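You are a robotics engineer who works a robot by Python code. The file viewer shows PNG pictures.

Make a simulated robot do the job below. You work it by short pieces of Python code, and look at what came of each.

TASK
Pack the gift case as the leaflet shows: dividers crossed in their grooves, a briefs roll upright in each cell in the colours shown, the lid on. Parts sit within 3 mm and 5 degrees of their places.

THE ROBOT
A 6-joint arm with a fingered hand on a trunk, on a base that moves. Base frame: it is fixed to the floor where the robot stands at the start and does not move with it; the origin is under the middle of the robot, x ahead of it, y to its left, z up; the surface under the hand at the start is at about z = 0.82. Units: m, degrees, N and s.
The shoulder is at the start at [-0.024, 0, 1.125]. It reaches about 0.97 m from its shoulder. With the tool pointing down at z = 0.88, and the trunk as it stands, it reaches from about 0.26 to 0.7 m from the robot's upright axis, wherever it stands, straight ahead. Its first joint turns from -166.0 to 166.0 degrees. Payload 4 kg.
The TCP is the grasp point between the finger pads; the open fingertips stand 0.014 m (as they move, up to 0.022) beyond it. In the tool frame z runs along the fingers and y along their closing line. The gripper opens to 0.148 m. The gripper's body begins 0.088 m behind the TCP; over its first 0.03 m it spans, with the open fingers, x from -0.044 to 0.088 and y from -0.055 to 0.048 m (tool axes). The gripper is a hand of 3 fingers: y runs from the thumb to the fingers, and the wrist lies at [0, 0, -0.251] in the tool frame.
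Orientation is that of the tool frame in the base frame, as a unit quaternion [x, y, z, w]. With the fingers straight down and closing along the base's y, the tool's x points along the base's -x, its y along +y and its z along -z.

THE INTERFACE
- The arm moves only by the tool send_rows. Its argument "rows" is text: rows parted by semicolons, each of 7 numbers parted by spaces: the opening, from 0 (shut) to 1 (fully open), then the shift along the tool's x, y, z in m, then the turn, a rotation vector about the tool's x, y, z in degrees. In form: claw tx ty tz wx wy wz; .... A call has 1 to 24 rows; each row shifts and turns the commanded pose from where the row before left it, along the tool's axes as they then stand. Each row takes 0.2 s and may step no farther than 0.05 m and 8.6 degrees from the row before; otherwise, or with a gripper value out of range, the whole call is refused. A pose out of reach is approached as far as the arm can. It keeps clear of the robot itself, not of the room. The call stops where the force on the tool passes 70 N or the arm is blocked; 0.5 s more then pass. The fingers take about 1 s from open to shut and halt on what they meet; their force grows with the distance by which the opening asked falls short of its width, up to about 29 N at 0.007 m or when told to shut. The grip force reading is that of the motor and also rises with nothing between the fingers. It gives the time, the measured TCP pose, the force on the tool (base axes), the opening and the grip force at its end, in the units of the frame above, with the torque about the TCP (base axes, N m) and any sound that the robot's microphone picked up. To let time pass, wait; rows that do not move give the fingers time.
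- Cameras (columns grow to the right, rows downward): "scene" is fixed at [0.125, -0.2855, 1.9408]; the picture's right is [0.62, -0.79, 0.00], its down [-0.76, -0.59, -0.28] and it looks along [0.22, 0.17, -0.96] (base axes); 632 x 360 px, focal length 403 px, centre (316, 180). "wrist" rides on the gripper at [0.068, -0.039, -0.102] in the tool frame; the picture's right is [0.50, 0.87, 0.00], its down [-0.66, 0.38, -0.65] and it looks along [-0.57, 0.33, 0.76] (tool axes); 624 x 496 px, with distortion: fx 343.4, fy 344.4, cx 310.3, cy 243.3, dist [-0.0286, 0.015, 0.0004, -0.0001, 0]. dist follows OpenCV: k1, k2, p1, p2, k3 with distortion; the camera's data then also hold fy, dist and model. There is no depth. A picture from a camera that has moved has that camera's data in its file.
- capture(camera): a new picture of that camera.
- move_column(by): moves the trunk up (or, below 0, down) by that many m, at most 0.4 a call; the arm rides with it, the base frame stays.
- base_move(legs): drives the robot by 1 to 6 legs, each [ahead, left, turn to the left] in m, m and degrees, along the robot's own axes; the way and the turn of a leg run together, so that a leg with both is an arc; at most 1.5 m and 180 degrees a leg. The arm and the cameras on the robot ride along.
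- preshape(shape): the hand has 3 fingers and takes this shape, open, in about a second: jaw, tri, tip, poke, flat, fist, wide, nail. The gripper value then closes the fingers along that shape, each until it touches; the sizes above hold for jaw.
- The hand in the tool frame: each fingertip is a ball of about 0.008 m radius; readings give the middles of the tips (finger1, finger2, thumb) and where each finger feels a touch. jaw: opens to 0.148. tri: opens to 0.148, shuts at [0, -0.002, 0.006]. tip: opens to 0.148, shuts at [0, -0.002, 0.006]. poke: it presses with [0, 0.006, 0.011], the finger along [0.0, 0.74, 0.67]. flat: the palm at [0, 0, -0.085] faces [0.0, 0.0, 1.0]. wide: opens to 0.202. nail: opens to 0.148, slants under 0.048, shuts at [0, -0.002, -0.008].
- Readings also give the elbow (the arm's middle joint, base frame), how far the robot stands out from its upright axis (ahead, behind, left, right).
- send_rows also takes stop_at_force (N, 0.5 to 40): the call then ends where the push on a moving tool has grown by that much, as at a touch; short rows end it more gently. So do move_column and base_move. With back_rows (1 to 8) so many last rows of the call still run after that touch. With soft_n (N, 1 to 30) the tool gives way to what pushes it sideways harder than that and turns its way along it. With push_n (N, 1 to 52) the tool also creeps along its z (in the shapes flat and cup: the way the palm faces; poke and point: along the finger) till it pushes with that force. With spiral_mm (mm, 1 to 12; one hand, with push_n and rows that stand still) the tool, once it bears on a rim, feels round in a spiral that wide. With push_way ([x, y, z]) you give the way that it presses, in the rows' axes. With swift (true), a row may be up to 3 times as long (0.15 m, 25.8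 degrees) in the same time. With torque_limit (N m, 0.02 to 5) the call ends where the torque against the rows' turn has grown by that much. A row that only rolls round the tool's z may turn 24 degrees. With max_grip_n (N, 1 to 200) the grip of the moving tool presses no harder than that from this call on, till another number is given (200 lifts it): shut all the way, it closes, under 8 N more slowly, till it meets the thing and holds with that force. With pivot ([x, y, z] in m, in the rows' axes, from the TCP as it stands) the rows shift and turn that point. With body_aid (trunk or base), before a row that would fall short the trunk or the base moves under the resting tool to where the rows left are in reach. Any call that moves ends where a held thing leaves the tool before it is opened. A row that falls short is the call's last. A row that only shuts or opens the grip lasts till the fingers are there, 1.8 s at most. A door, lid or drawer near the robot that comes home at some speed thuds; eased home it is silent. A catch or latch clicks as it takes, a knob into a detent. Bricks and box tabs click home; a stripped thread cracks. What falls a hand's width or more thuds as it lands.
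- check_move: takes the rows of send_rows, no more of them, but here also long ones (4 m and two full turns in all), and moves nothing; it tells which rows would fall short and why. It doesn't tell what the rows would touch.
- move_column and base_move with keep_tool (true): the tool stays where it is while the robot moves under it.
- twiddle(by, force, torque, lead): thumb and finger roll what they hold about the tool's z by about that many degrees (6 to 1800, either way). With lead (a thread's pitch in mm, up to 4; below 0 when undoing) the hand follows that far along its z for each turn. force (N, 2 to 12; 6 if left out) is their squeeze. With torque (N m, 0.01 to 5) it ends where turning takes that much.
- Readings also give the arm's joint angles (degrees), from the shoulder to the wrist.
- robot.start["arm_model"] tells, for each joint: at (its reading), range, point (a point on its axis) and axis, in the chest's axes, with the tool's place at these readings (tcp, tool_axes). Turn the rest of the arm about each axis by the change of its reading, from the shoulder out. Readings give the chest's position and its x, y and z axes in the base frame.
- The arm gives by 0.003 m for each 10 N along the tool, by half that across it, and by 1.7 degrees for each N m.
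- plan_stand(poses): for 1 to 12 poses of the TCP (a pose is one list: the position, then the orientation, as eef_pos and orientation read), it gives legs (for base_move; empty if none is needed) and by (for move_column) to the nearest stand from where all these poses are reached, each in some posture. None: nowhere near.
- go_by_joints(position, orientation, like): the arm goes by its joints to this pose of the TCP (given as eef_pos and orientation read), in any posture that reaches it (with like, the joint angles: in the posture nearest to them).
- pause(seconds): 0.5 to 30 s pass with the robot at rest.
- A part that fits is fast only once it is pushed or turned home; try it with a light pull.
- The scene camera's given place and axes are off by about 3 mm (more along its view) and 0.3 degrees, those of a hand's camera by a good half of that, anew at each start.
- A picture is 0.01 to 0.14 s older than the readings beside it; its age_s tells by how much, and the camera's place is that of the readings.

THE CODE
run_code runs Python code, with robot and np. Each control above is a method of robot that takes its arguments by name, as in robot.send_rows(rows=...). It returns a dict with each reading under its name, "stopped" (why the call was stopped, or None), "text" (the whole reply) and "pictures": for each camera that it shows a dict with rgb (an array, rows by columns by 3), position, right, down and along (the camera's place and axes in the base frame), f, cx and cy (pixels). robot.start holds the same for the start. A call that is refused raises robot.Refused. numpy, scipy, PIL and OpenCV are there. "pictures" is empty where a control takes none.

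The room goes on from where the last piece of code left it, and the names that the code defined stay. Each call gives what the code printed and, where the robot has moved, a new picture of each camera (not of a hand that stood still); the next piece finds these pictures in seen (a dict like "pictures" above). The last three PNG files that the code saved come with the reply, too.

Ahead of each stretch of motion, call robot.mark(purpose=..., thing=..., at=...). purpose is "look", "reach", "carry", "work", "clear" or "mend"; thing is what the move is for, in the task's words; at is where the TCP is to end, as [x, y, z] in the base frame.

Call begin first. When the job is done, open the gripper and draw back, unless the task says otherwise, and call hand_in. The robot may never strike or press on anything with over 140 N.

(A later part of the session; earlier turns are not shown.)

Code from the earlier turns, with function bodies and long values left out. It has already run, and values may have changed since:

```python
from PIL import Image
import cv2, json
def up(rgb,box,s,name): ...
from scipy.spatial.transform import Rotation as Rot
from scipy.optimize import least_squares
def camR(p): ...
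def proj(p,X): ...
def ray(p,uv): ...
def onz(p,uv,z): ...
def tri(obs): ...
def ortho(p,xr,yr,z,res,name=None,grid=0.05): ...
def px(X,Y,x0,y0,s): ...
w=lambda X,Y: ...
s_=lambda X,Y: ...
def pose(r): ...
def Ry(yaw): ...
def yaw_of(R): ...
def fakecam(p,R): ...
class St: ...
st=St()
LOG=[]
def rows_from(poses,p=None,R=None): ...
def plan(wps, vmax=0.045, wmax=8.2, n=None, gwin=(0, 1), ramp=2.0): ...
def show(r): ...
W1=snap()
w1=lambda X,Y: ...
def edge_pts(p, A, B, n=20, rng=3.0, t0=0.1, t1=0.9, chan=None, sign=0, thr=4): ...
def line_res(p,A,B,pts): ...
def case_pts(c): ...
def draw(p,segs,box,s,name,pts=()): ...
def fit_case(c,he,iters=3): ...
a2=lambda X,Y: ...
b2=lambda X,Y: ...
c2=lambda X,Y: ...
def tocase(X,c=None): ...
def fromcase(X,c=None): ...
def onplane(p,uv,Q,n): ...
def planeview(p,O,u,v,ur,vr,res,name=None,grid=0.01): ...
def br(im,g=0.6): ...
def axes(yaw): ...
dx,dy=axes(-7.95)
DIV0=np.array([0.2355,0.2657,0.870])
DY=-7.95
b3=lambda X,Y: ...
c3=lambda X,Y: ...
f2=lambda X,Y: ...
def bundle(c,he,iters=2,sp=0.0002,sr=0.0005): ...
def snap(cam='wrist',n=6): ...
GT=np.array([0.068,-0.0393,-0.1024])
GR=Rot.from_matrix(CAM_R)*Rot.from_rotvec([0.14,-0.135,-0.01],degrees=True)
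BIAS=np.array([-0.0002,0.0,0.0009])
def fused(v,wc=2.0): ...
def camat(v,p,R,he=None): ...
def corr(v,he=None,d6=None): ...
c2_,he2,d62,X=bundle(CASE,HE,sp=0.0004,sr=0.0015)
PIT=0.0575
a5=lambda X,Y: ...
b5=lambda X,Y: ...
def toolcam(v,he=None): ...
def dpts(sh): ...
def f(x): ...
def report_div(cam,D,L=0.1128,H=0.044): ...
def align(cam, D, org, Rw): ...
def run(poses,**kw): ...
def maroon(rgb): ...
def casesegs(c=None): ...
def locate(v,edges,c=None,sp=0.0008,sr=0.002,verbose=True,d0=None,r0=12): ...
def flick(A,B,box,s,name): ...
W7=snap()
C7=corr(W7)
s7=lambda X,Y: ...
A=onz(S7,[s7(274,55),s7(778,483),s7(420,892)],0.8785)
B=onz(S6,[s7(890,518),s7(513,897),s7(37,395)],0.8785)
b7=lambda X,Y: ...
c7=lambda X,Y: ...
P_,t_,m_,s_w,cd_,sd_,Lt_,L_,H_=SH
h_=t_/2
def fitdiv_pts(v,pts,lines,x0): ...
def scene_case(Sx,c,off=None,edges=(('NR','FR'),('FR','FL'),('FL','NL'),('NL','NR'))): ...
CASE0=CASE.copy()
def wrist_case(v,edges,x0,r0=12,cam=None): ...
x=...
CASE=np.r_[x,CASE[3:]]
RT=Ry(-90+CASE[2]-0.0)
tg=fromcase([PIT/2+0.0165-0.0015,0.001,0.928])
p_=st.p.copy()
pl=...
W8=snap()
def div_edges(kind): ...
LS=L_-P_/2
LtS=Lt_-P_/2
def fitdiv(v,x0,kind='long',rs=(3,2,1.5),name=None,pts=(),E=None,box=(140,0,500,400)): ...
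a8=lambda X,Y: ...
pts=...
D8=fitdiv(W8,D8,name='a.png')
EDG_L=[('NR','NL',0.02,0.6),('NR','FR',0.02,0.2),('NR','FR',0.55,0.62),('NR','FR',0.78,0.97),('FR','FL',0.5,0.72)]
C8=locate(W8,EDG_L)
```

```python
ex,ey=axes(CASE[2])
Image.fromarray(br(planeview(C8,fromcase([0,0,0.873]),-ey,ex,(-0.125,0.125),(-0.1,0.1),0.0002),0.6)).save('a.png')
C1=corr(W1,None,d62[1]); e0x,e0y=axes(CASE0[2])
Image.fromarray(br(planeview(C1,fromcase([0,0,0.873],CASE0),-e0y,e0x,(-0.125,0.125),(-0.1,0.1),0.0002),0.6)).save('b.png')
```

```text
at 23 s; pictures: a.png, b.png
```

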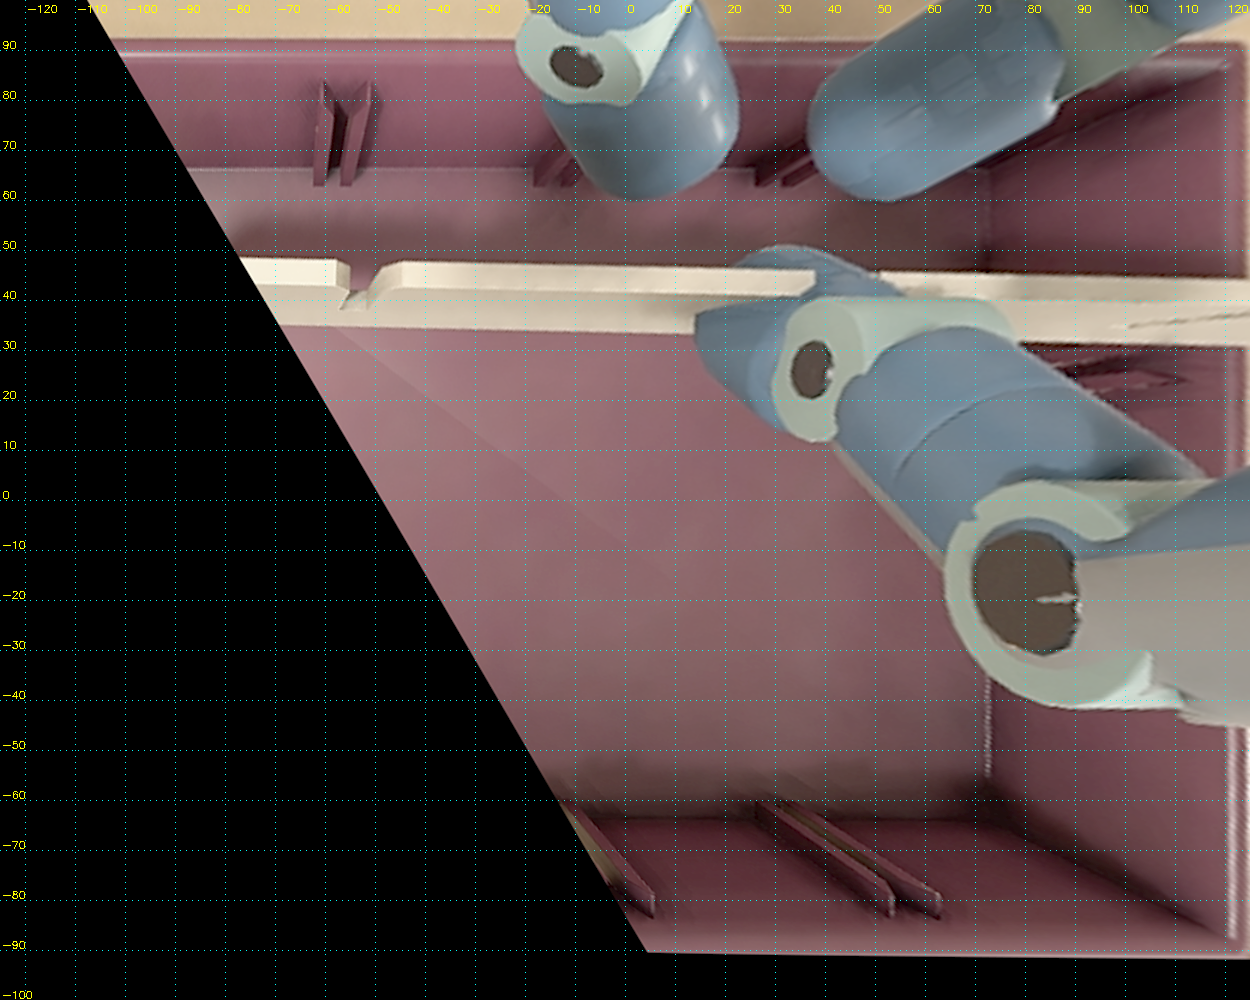

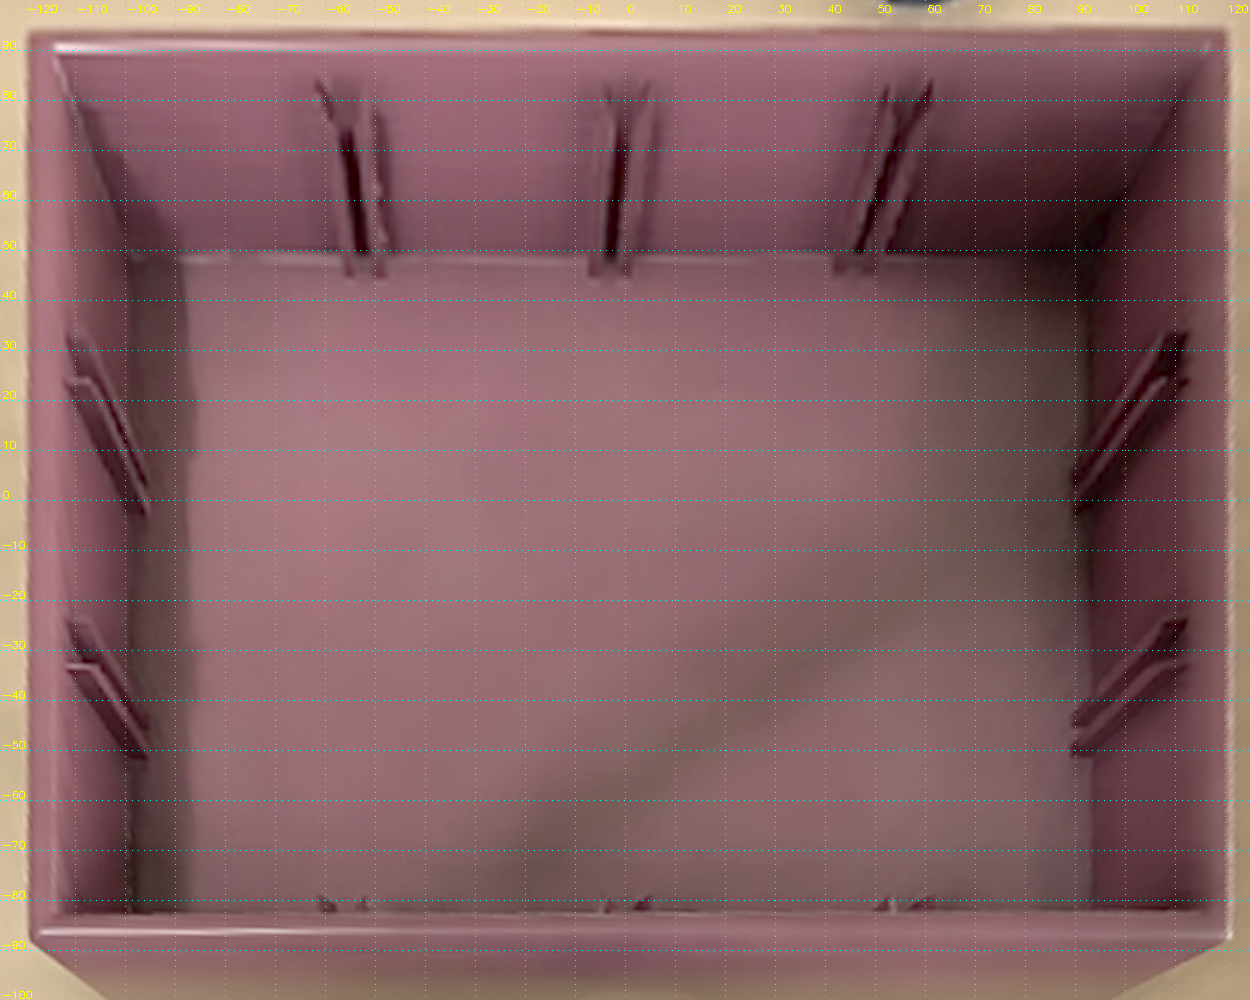

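```python
RT=Ry(-90+CASE[2])
pa,Ra=align(C8,D8,fromcase([PIT/2,-0.0013,0.883+0.044]),RT)
print(pa,(Ra*st.R.inv()).as_rotvec(degrees=True))
pl=plan([(pa,Ra,0.11)],n=2)
z_end=pa-[0,0,0.883-0.8245]
pl+=[(pa+(z_end-pa)*k/12,Ra,0.11) for k in range(1,13)]
r=run(pl,stop_at_force=5)
W9=snap(); up(br(W9['rgb'],0.75),(100,0,550,450),2.6,'a.png')
D9=fitdiv(W9,D8)
```

```text
[ 0.374  -0.0583  0.9176] [-0.0649  4.0232  1.1974]
t=26.6 p=[ 0.3755 -0.0575  0.8613] yaw=-92.68 tilt=(-3.96,0.34) F=[2.0, 0.4, 2.2] T=[0.0, 0.04, 0.01] w=0.0176 gf=0.0 stop=stopped in row 14: the force on the tool changed by as much as was asked; the commanded pose now lies on the row's line, as far along as the tool got
   err mm [1.5 0.8 0.9] rot [ 0.43 -0.06 -0.16] q [8.1, 27.3, 0.0, 121.2, 1.7, 27.9, -7.1] tips [[0.0133, 0.0084, 0.0061], [-0.0142, 0.0082, 0.0056], [0.0004, -0.0157, 0.0068]]
    touch: [-, -, [0.0011, -0.0165, 0.0051]]
div [ -1.04 -17.52  -8.34] [-3.84  0.16  1.46] med px 0.1 n 107 sd [0.04 0.06 0.23] [0.05 0.16 0.04]
at 27 s; pictures: scene, wrist, a.png
```

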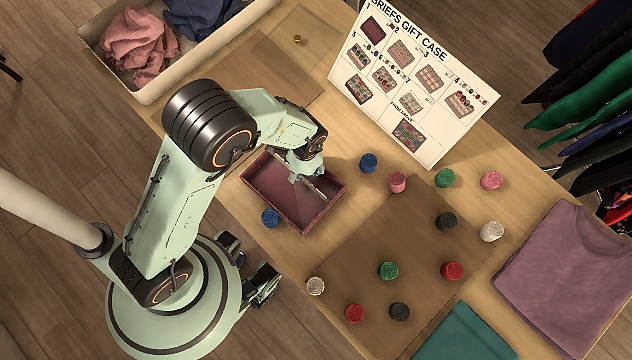

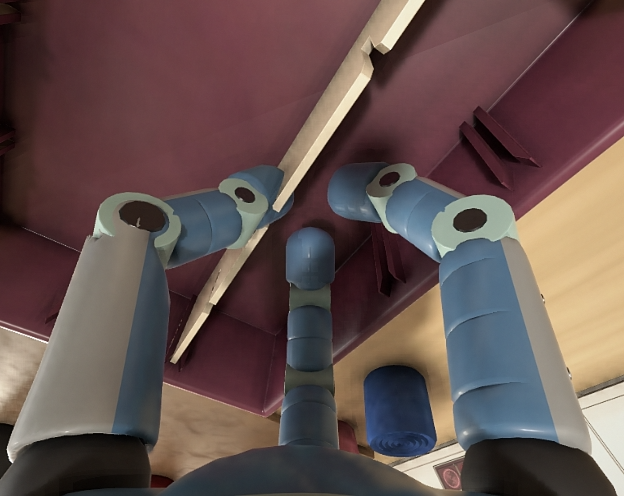

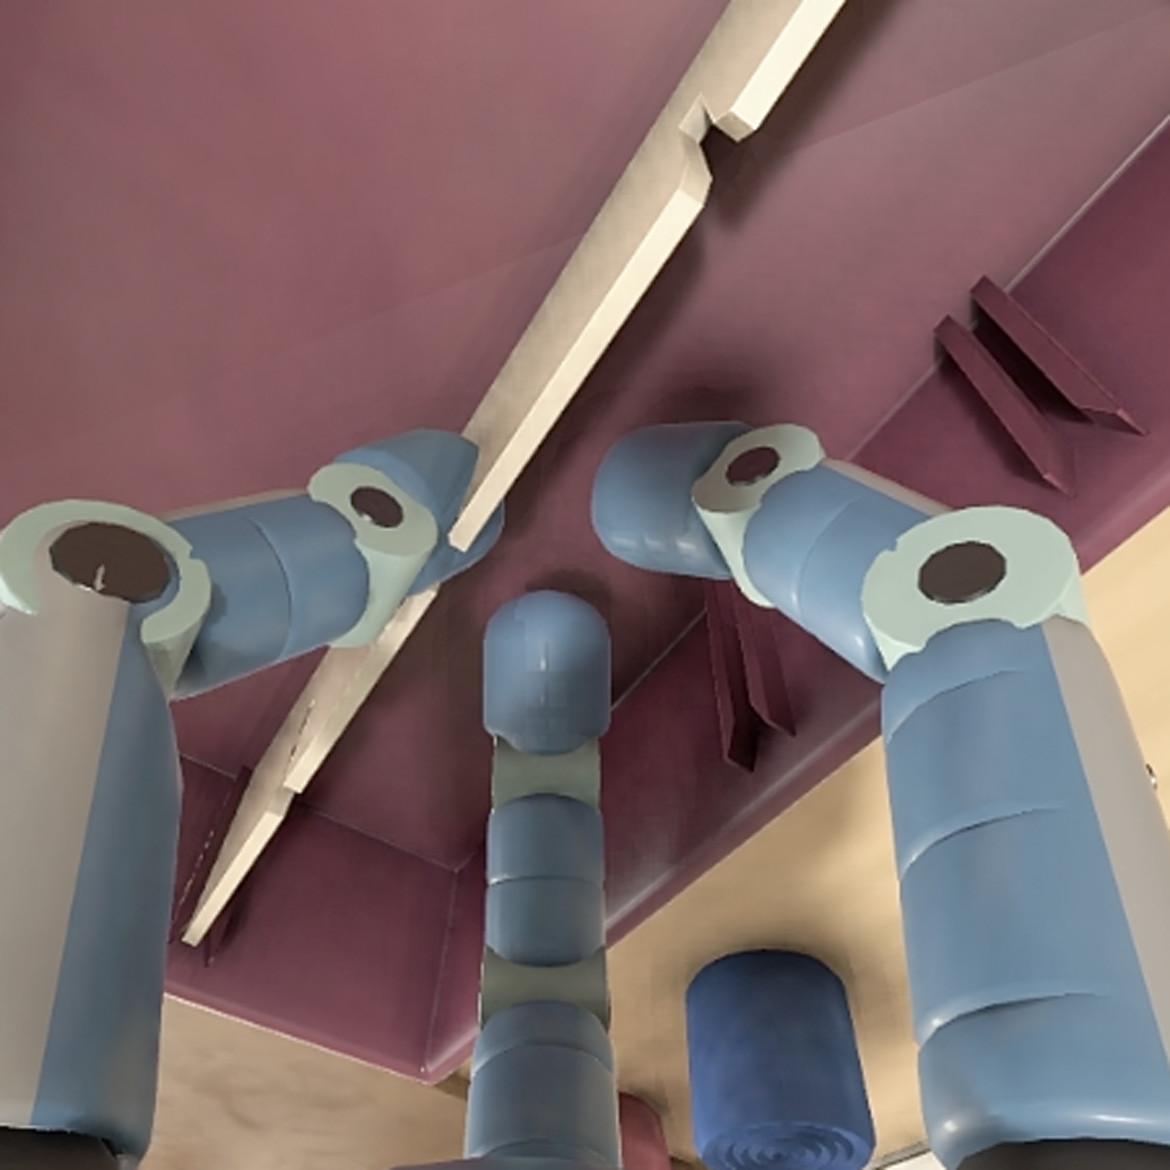

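```python
rel=tocase(st.p+[0,0,0.0004]); pb=fromcase(rel,CASE0); Rb=Rot.from_euler('z',CASE0[2]-CASE[2],degrees=True)*st.R
robot.mark(purpose='mend',thing='gift case',at=pb.tolist())
r=run(plan([(pb,Rb,0.11)],n=9),stop_at_force=10)
W10=snap(); up(br(W10['rgb'],0.75),(100,0,550,450),2.6,'a.png')
D10=fitdiv(W10,D9)
x=wrist_case(W10,[('NR','FR',0.15,0.3),('NR','FR',0.65,0.95),('FR','FL',0.2,0.45),('FR','FL',0.62,0.72)],CASE0[:3])
```

```text
t=28.3 p=[ 0.3805 -0.072   0.8599] yaw=-94.29 tilt=(-3.96,0.23) F=[-2.5, -1.5, 0.6] T=[0.03, 0.04, 0.02] w=0.0183 gf=0.1 stop=stopped in row 5: the force on the tool changed by as much as was asked; the commanded pose now lies on the row's line, as far along as the tool got
   err mm [-1.5 -0.8 -0.6] rot [ 0.21 -0.06  0.54] q [9.7, 28.1, 0.0, 119.4, 1.6, 29.0, -6.8] tips [[0.0133, 0.0084, 0.0061], [-0.0142, 0.0082, 0.0056], [-0.0004, -0.0175, 0.0058]]
    touch: [-, -, [0.0015, -0.0174, 0.005]]
div [ -1.16 -17.85 -10.03] [-3.75  2.33  1.21] med px 0.17 n 55 sd [0.13 0.1  0.36] [0.11 0.22 0.04]
code10:33: RuntimeWarning: invalid value encountered in divide
  X=A+ts[:,None]*(B-A); uv=proj(p,X); d=proj(p,X+(B-A)*1e-3)-uv; d/=np.linalg.norm(d,axis=1,keepdims=True)
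[  0.3852  -0.0063 -25.9136] [('NR', 'FR', 0, None), ('NR', 'FR', 0, None), ('FR', 'FL', 3, -0.21), ('FR', 'FL', 7, -0.12)]
at 28 s; pictures: scene, wrist, a.png
```

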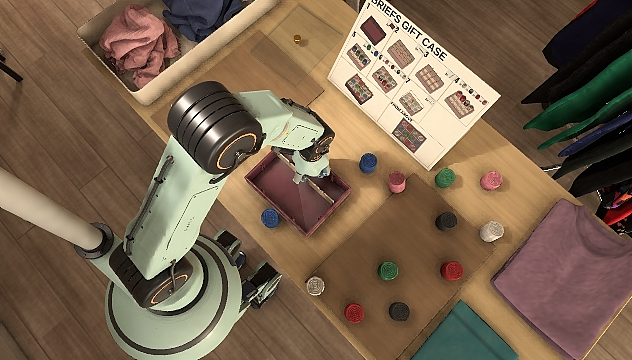

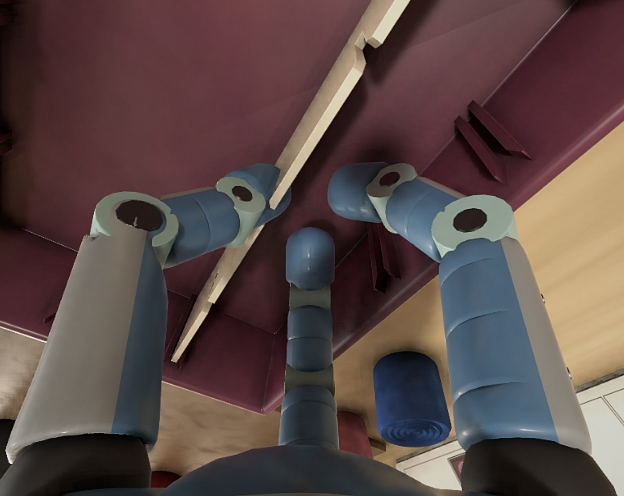

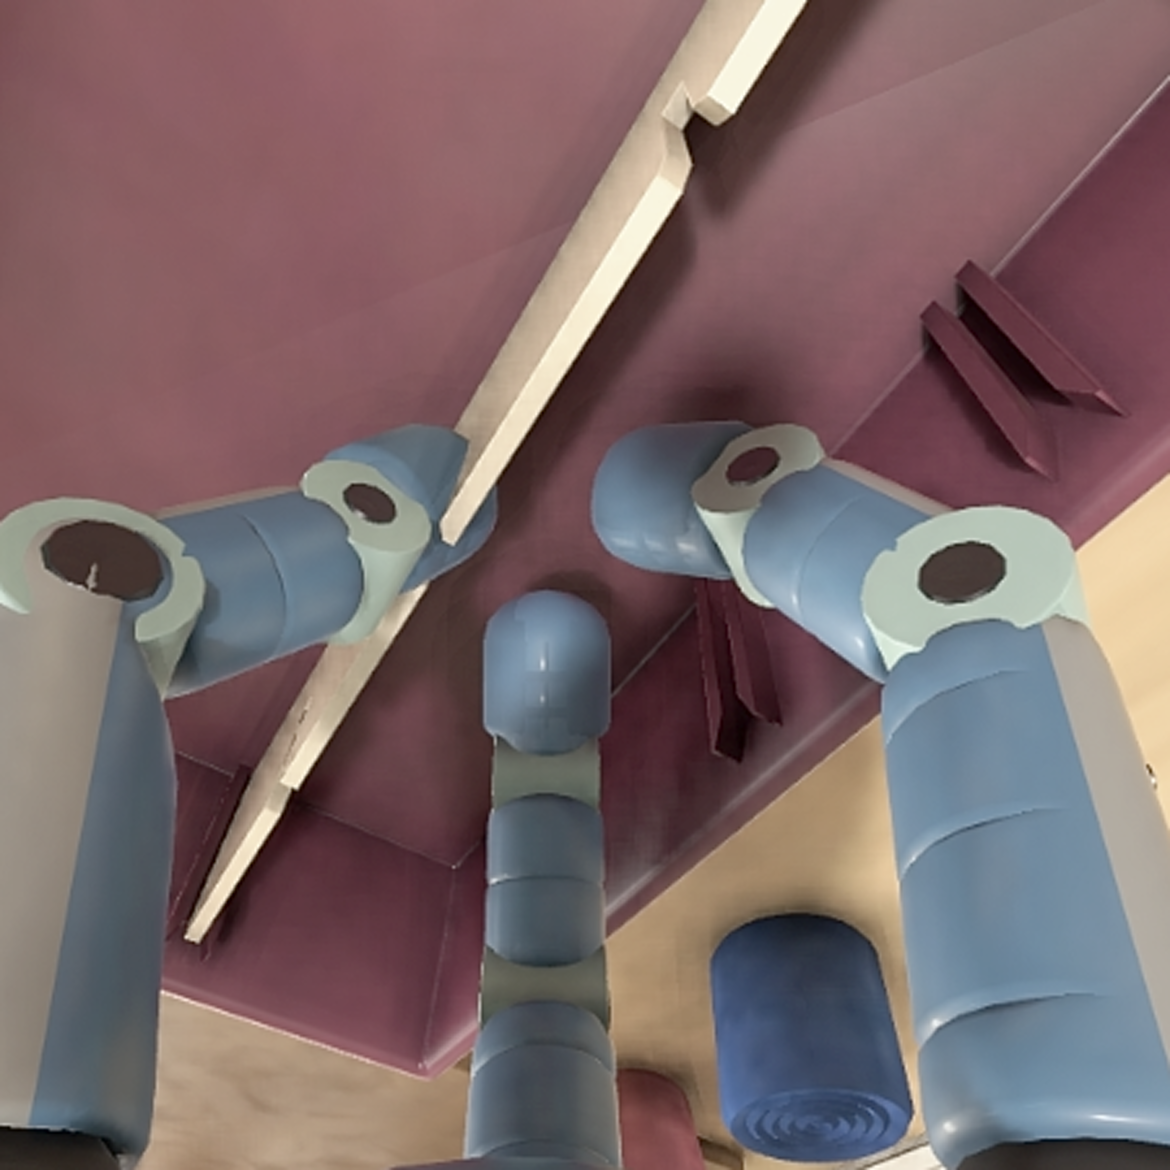

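```python
CASE=np.r_[wrist_case(W10,[('NR','FR',0.15,0.3),('NR','FR',0.65,0.95),('FR','FL',0.2,0.45),('FR','FL',0.62,0.72)],[0.338,-0.068,-4.6],r0=8),CASE[3:]]
rr=lambda g:0.0165+(g-0.11)*0.073
th=st.p+st.R.apply([0,-rr(0.11),0.006]); Rk=st.R
pl=[]
for g in (0.145,0.18,0.215):
    Rn=Rk*Rot.from_euler('x',-(g-0.11)/0.14*4.0,degrees=True)
    pl.append((th-Rn.apply([0,-rr(g),0.006]),Rn,g))
robot.mark(purpose='mend',thing='first long divider',at=pl[-1][0].tolist())
r=run(pl)
W11=snap(); up(br(W11['rgb'],0.75),(100,0,550,450),2.6,'a.png')
```

```text
[ 0.3378 -0.0682 -5.0321] [('NR', 'FR', 9, 0.02), ('NR', 'FR', 16, 0.0), ('FR', 'FL', 0, None), ('FR', 'FL', 2, -0.01)]
t=29.3 p=[ 0.3886 -0.0716  0.8622] yaw=-94.13 tilt=(-1.30,-0.12) F=[-0.6, -0.9, -0.1] T=[-0.01, -0.05, 0.03] w=0.0345 gf=0.1 stop=None
   err mm [-0.8  0.2  0.9] rot [0.1  0.27 0.7 ] q [9.7, 27.6, 0.0, 120.4, 2.2, 25.8, -7.5] tips [[0.0193, 0.012, 0.0062], [-0.0201, 0.0111, 0.0045], [-0.0003, -0.025, 0.0052]]
    touch: [-, [-0.0378, 0.03, -0.0185], [0.0009, -0.0252, 0.0044]]
at 29 s; pictures: scene, wrist, a.png
```

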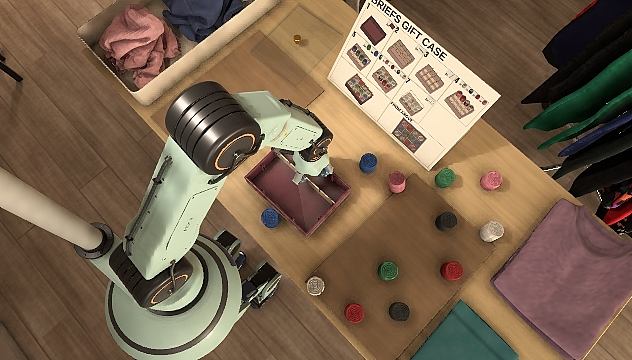

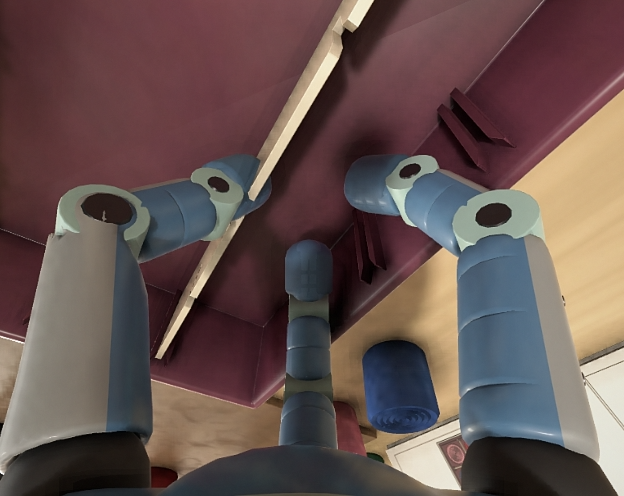

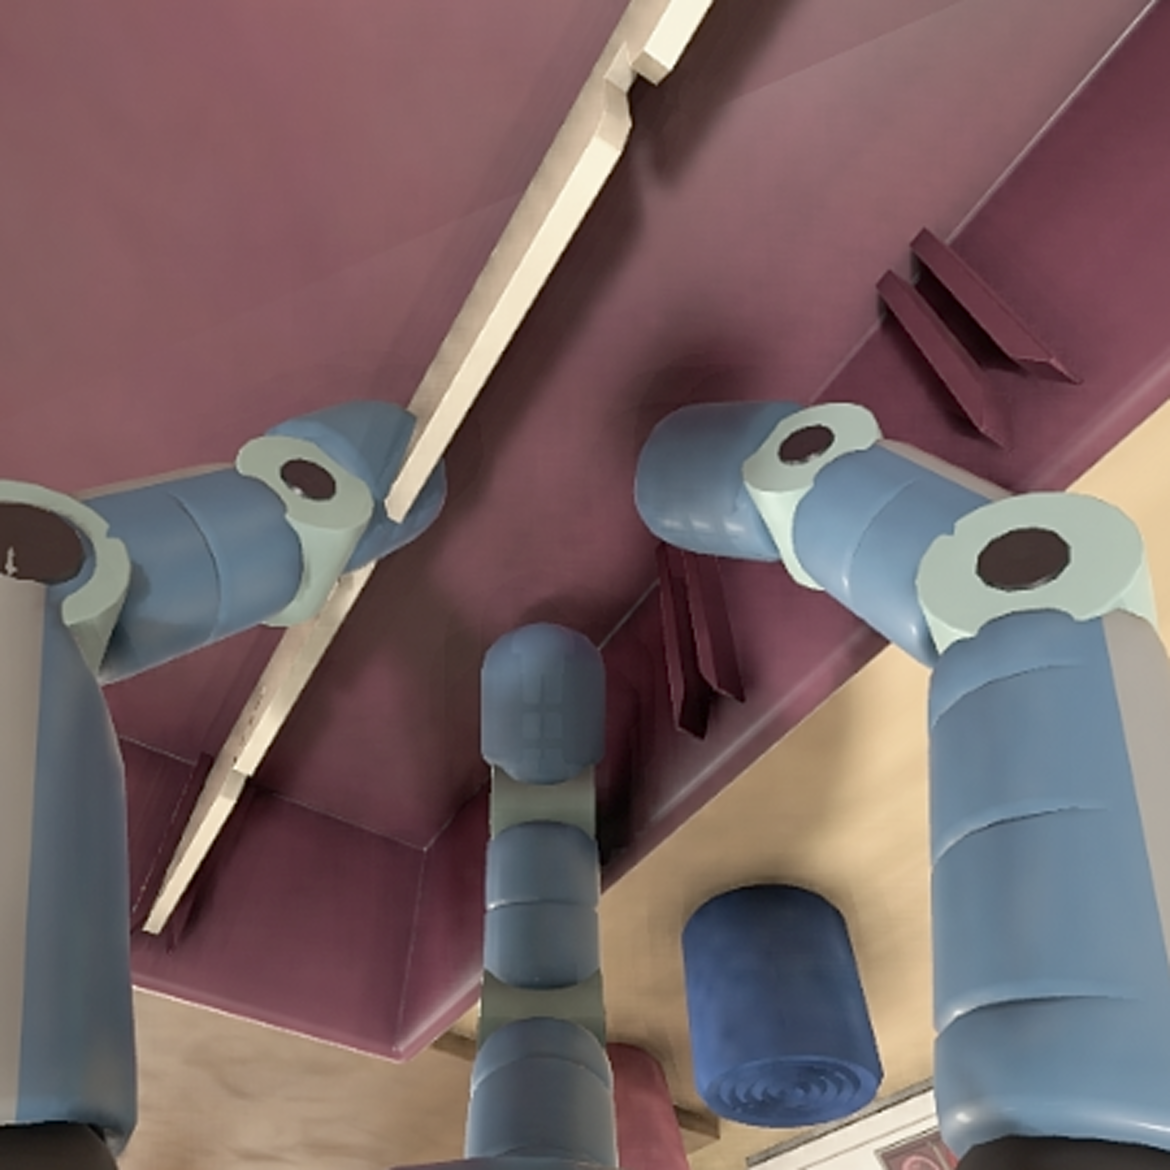

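```python
p_=st.p.copy(); Rk=st.R
pl=[(p_+Rk.apply([0,-0.40*(rr(g)-rr(0.215)),0]),Rk,g) for g in (0.245,0.275,0.305,0.335)]
r=run(pl)
W12=snap(); up(br(W12['rgb'],0.75),(100,0,550,450),2.6,'a.png')
```

```text
t=31.2 p=[ 0.3853 -0.0715  0.8604] yaw=-94.13 tilt=(-0.42,-0.39) F=[1.5, -0.7, -0.2] T=[-0.16, -0.34, -0.11] w=0.0470 gf=0.1 stop=None
   err mm [-0.6  0.  -0.9] rot [-0.18 -0.61  0.71] q [9.6, 27.1, 0.0, 121.7, 1.8, 24.0, -7.0] tips [[0.0276, 0.014, 0.0056], [-0.0277, 0.0129, 0.0065], [0.0, -0.0267, 0.0043]]
    touch: [[0.0435, 0.032, -0.0191], [-0.0441, 0.0311, -0.0177], [0.0013, -0.0251, 0.0007]]
at 31 s; pictures: scene, wrist, a.png
```

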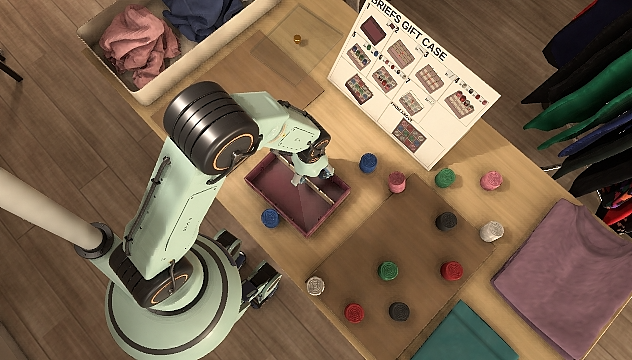

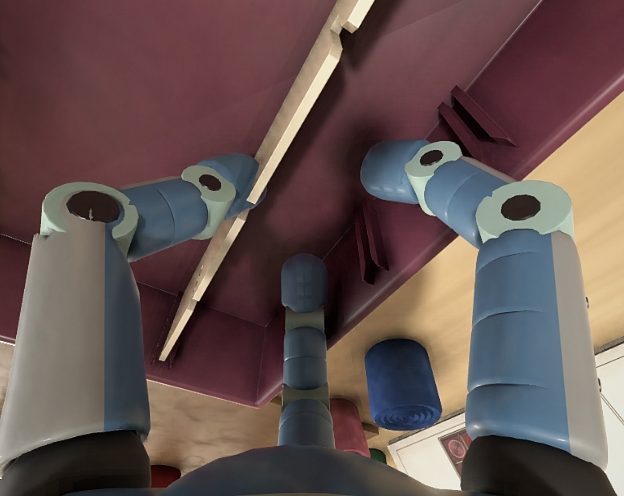

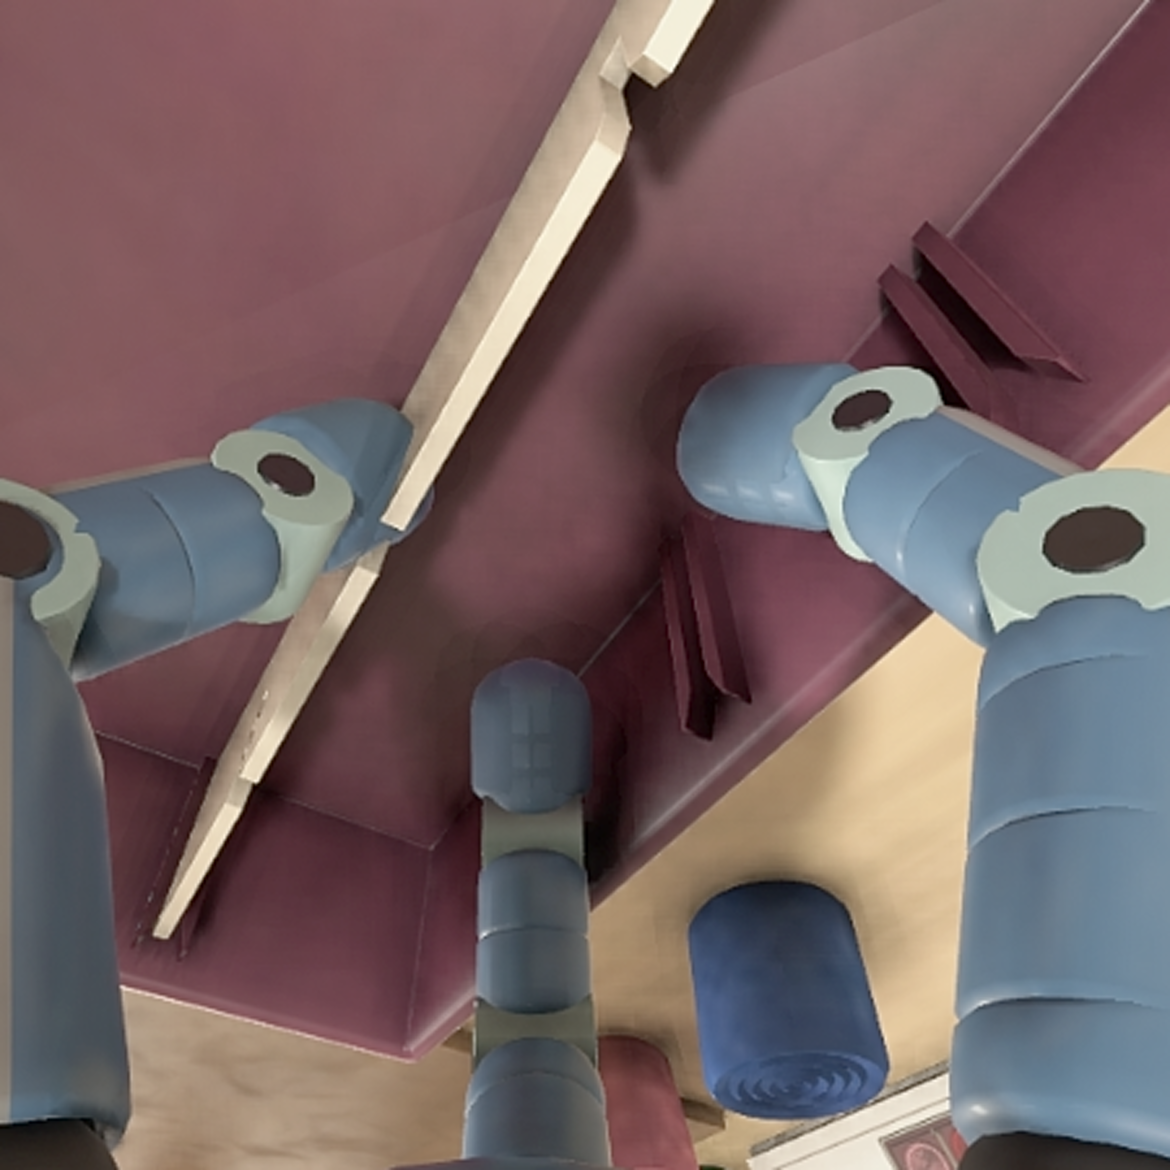

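```python
r=robot.pause(seconds=2); st.last=r; show(r)
W13=snap(); up(br(W13['rgb'],0.75),(100,0,550,450),2.6,'a.png')
Image.fromarray(np.hstack([cv2.resize(br(v['rgb'],0.75)[140:250,180:290],None,fx=4,fy=4,interpolation=cv2.INTER_CUBIC) for v in (W11,W12,W13)])).save('b.png')
```

```text
t=33.2 p=[ 0.3847 -0.0705  0.8599] yaw=-94.13 tilt=(-0.98,-0.29) F=[0.0, 0.4, -0.1] T=[-0.02, -0.01, 0.01] w=0.0502 gf=0.0 stop=None
   err mm [-1.2  1.  -1.4] rot [-0.08 -0.05  0.7 ] q [9.6, 27.3, 0.0, 121.2, 2.1, 25.0, -7.4] tips [[0.0275, 0.0165, 0.0056], [-0.0292, 0.0175, 0.0061], [0.0003, -0.0331, 0.0061]]
    mean force: [-0.4, -0.17, 0.0]
at 33 s; pictures: scene, wrist, a.png, b.png
```

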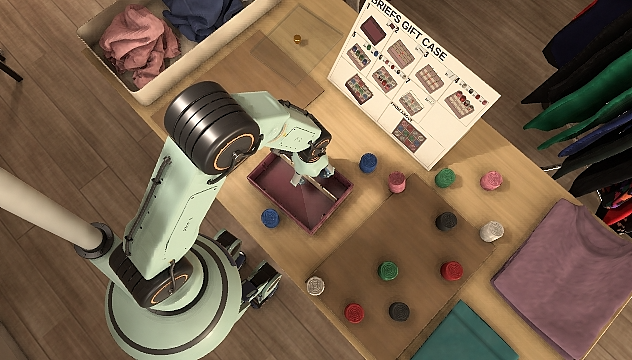

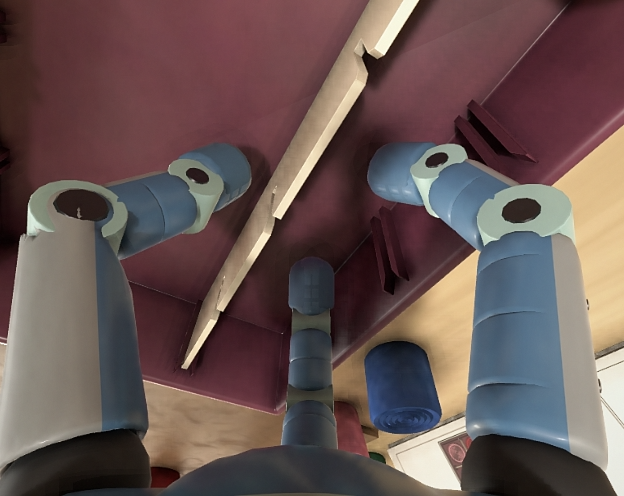

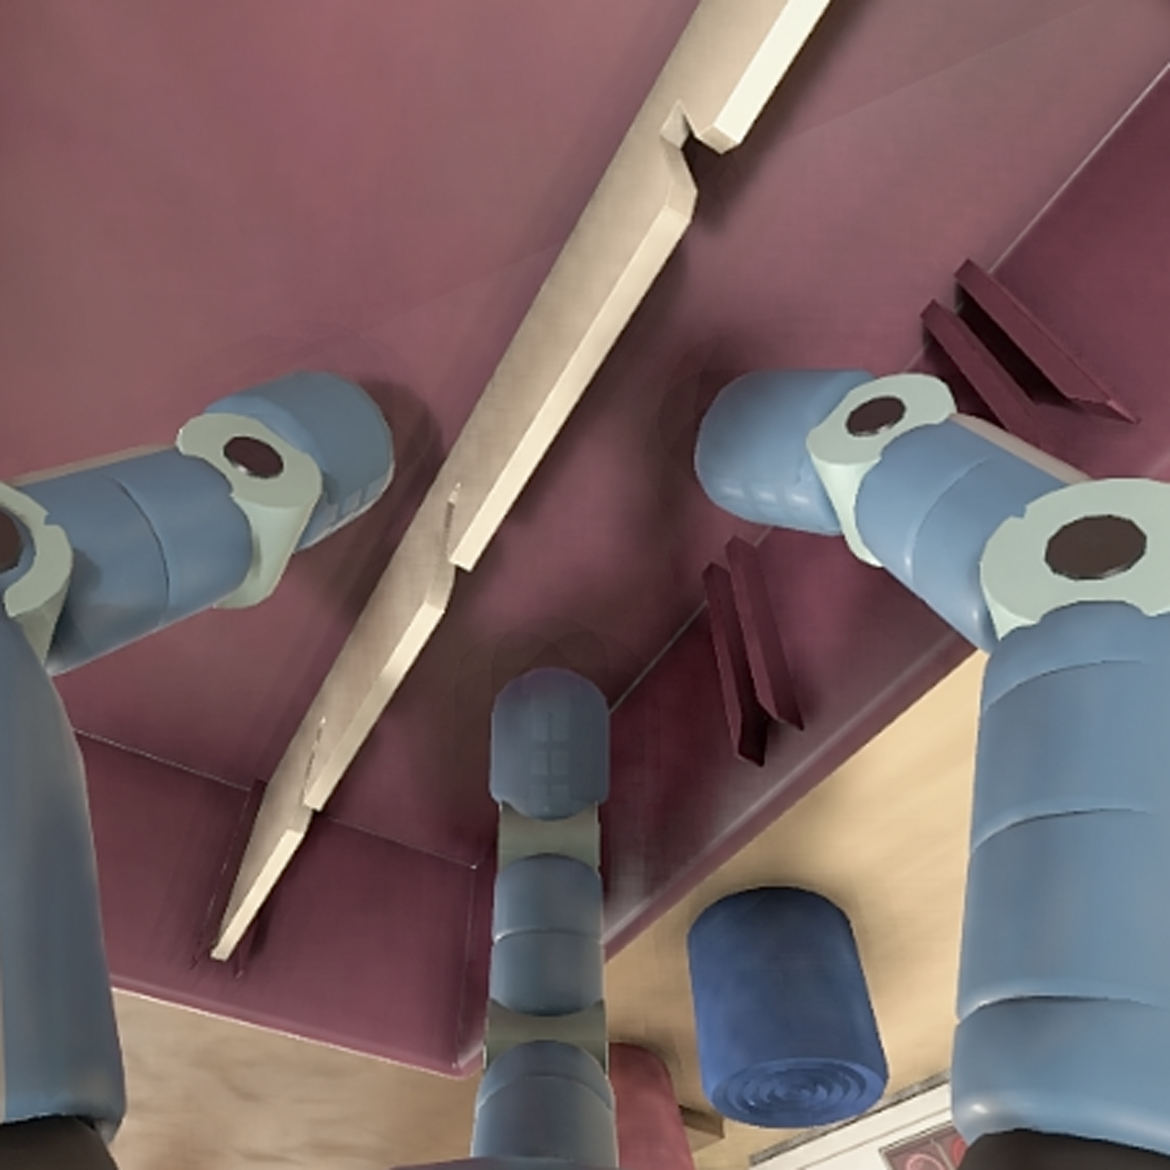

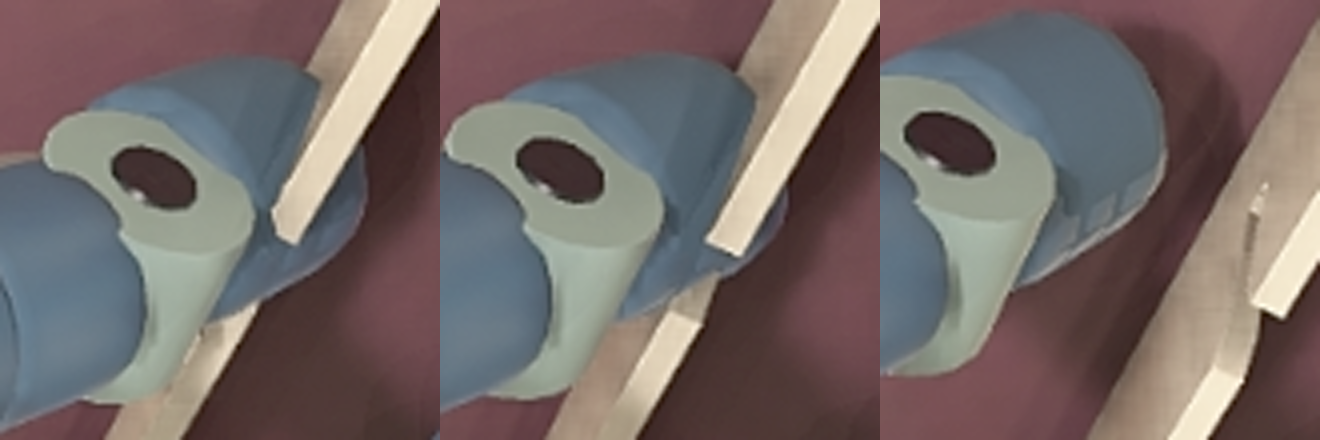

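```python
p_=st.p.copy()
robot.mark(purpose='clear',thing='first long divider',at=[p_[0],p_[1],0.90])
g2=DIV0+dx*(0.0425+0.0036)+dy*0.021
pl=plan([(p_+[0,0,0.036],st.R,0.3),(p_+[-0.012,0.05,0.066],Ry(-90+DY+2),0.25),(np.r_[g2[:2],0.897]+[0.012,-0.05,0.022],Ry(-90+DY),0.25),(np.r_[g2[:2],0.897],Ry(-90+DY),0.25)],vmax=0.045,ramp=3)
robot.mark(purpose='reach',thing='second long divider',at=[g2[0],g2[1],0.864])
r=run(pl)
W14=snap(); S14=snap('scene'); up(S14['rgb'],(240,125,360,245),8,'b.png')
C14=corr(W14)
planeview(C14,DIV0+dx*0.0425+[0,0,0.001],-dy,dx,(-0.125,0.125),(-0.02,0.10),0.0002,'a.png');
```

```text
t=36.2 p=[0.2804 0.2804 0.8971] yaw=-96.97 tilt=(-0.24,0.10) F=[-0.3, 0.0, -0.4] T=[0.02, 0.03, -0.01] w=0.0370 gf=0.1 stop=None
   err mm [-3.7  0.3  0.1] rot [0.1  0.24 0.98] q [-43.0, 23.6, 0.0, 122.3, -10.5, 29.0, 59.0] tips [[0.0226, 0.0124, 0.0064], [-0.0225, 0.0131, 0.0063], [0.0, -0.0258, 0.0061]]
at 36 s; pictures: scene, wrist, b.png, a.png
```

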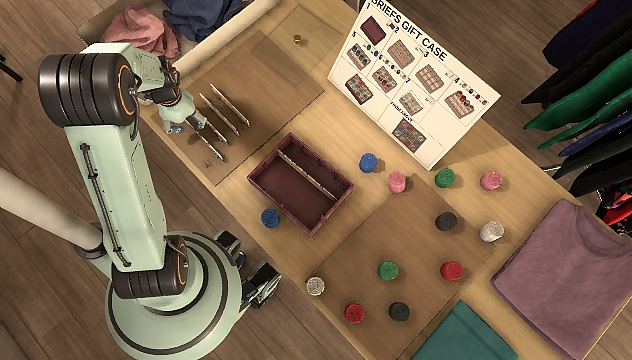

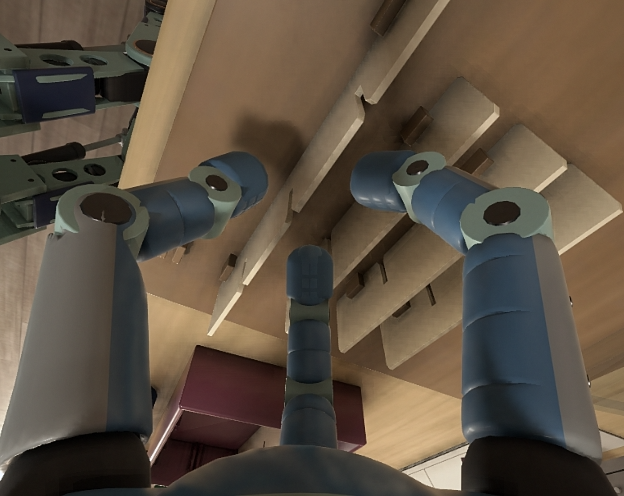

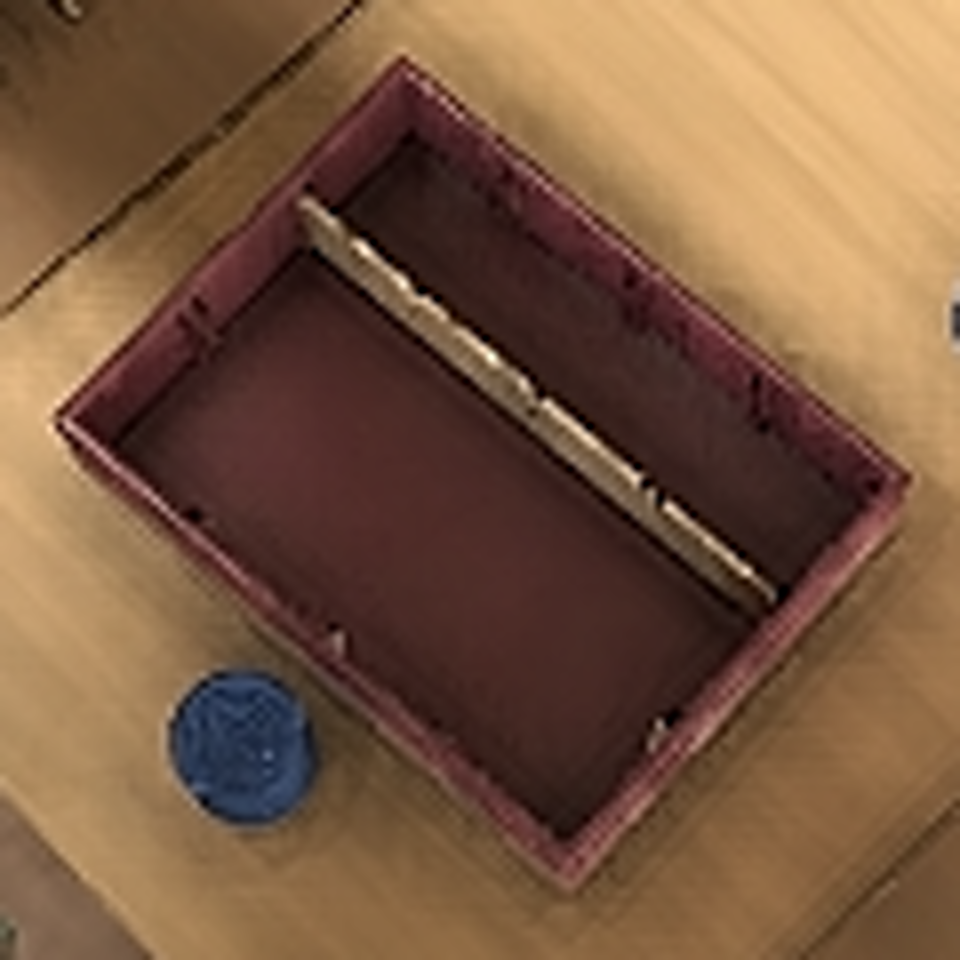

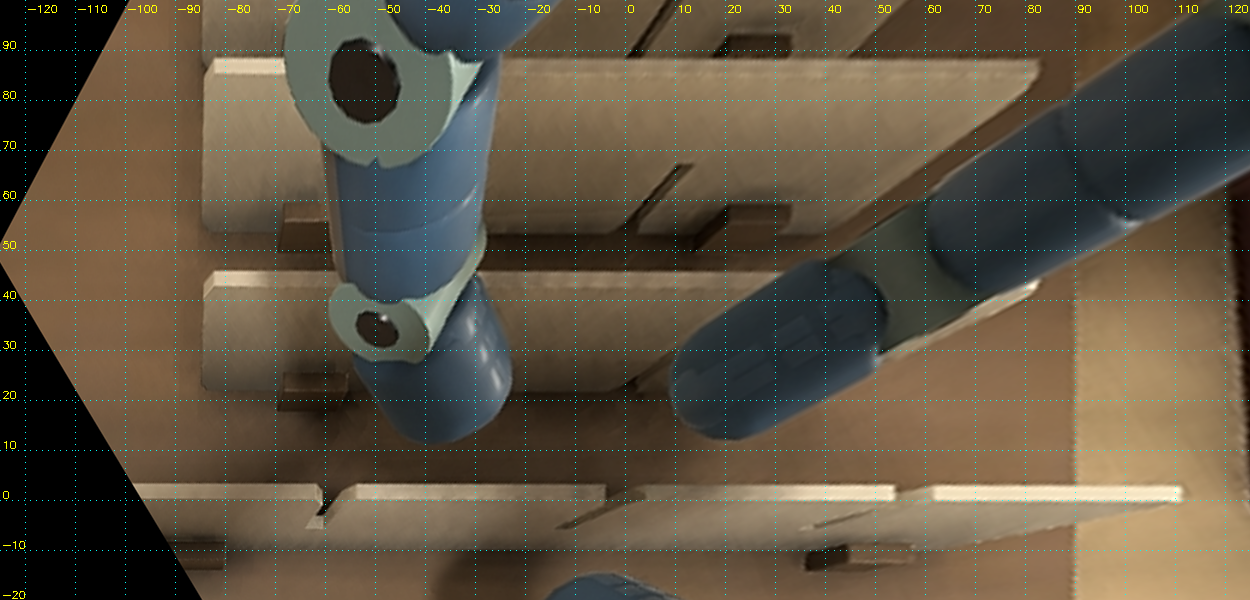

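```python
import re
from scipy.spatial.transform import Slerp
def run(poses,**kw):
    for i in range(0,len(poses),24):
        ch=poses[i:i+24]; prev=[(st.p.copy(),st.R,st.g)]+list(ch)
        r=robot.send_rows(rows=rows_from(ch),**kw)
        st.p,st.R,st.g=np.array(ch[-1][0]),ch[-1][1],ch[-1][2]
        if r['stopped']:
            m=re.search(r'row (\d+)',r['stopped']); k=int(m.group(1)) if m else len(ch)
            p,R=pose(r); PP=np.array([q[0] for q in prev]); best=None
            for j in range(max(1,k-2),k+1):
                a,b=PP[j-1],PP[j]; d=b-a
                t=np.clip(((p-BIAS-a)@d)/(d@d),0,1) if d@d>1e-10 else 1.0
                e=np.linalg.norm(p-BIAS-a-t*d)
                if best is None or e<best[0]: best=(e,a+t*d,prev[j-1][1]*Rot.from_rotvec(t*(prev[j-1][1].inv()*prev[j][1]).as_rotvec()),prev[j][2])
            _,st.p,st.R,st.g=best
        st.last=r; LOG.append(r); show(r)
        if r['stopped']: break
    return r
def camtcp(v):
    Rc=Rot.from_matrix(camR(v).T)*GR.inv(); return v['position']-Rc.apply(GT),Rc
for v in (W10,W11,W12,W13,W14):
    pc,Rc=camtcp(v); print(((pc-v['cmd'][0])*1000).round(1),(Rc*v['cmd'][1].inv()).as_rotvec(degrees=True).round(2),(v['tcp'][1]*v['cmd'][1].inv()).as_rotvec(degrees=True).round(2))
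st.R=Rot.from_euler('z',0.8,degrees=True)*st.R; st.p=st.p+[-0.0034,0.0,0]
W14['cmd']=(st.p.copy(),st.R); W14.pop('fz'); C14=corr(W14)
def world2tool(cam,org,Rw):
    p,R=cam['T']; return np.r_[R.inv().apply(org-p),(R.inv()*Rw).as_rotvec()]
def tool2world(cam,D):
    p,R=cam['T']; return p+R.apply(D[:3]),R*Rot.from_rotvec(D[3:])
def long_edges(x0=0.0):
    h=h_; E=[]
    for a,b in [(P_+m_,0.095),(0.035,P_-m_),(-P_+m_,-0.008),(-Lt_,-P_-m_)]:
        E.append(((a,h,0),(b,h,0),8)); E.append(((a,-h,0),(b,-h,0),8))
    E+=[((0.035,-h,H_),(0.078,-h,H_),12),((-0.108,-h,H_),(-0.1,-h,H_),4),((-0.075,-h,H_),(-0.055,-h,H_),6),((-L_,-h,0.004),(-L_,-h,H_-0.004),8)]
    for x in (P_+m_,P_-m_,-m_,-P_+m_,-P_-m_,-Lt_): E.append(((x,-h*0.6,0),(x,h*0.6,0),2))
    E.append(((P_+s_w,h,cd_),(P_+m_,h,0),2)); E.append(((P_-s_w,h,cd_),(P_-s_w,h,sd_),4))
    return [(np.array(a,float),np.array(b,float),n) for a,b,n in E]
EL=long_edges()
D14=fitdiv(W14,world2tool(C14,DIV0+dx*0.0425+[0,0,0.001],Ry(-90+DY)),E=EL,name='a.png')
o_,R_=tool2world(C14,D14); print(o_,yaw_of(R_))
```

```text
[-1.8 -1.6  0.4] [0.1  0.01 0.48] [ 0.21 -0.06  0.54]
[-1.2 -1.5 -0.9] [0.05 0.33 0.78] [0.1  0.27 0.7 ]
[-0.1 -2.2 -0.5] [-0.42 -0.63  0.65] [-0.18 -0.61  0.71]
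[-0.5 -1.5 -0.4] [-0.11 -0.07  0.81] [-0.08 -0.05  0.7 ]
[-4.  -1.8  1. ] [-0.09  0.32  0.87] [0.1  0.24 0.98]
div [-19.97  -0.45  26.04] [-0.25  0.07  0.65] med px 0.08 n 105 sd [0.13 0.1  0.32] [0.11 0.17 0.06]
[0.2774 0.2601 0.8717] -97.73366051698238
at 36 s; pictures: a.png
```

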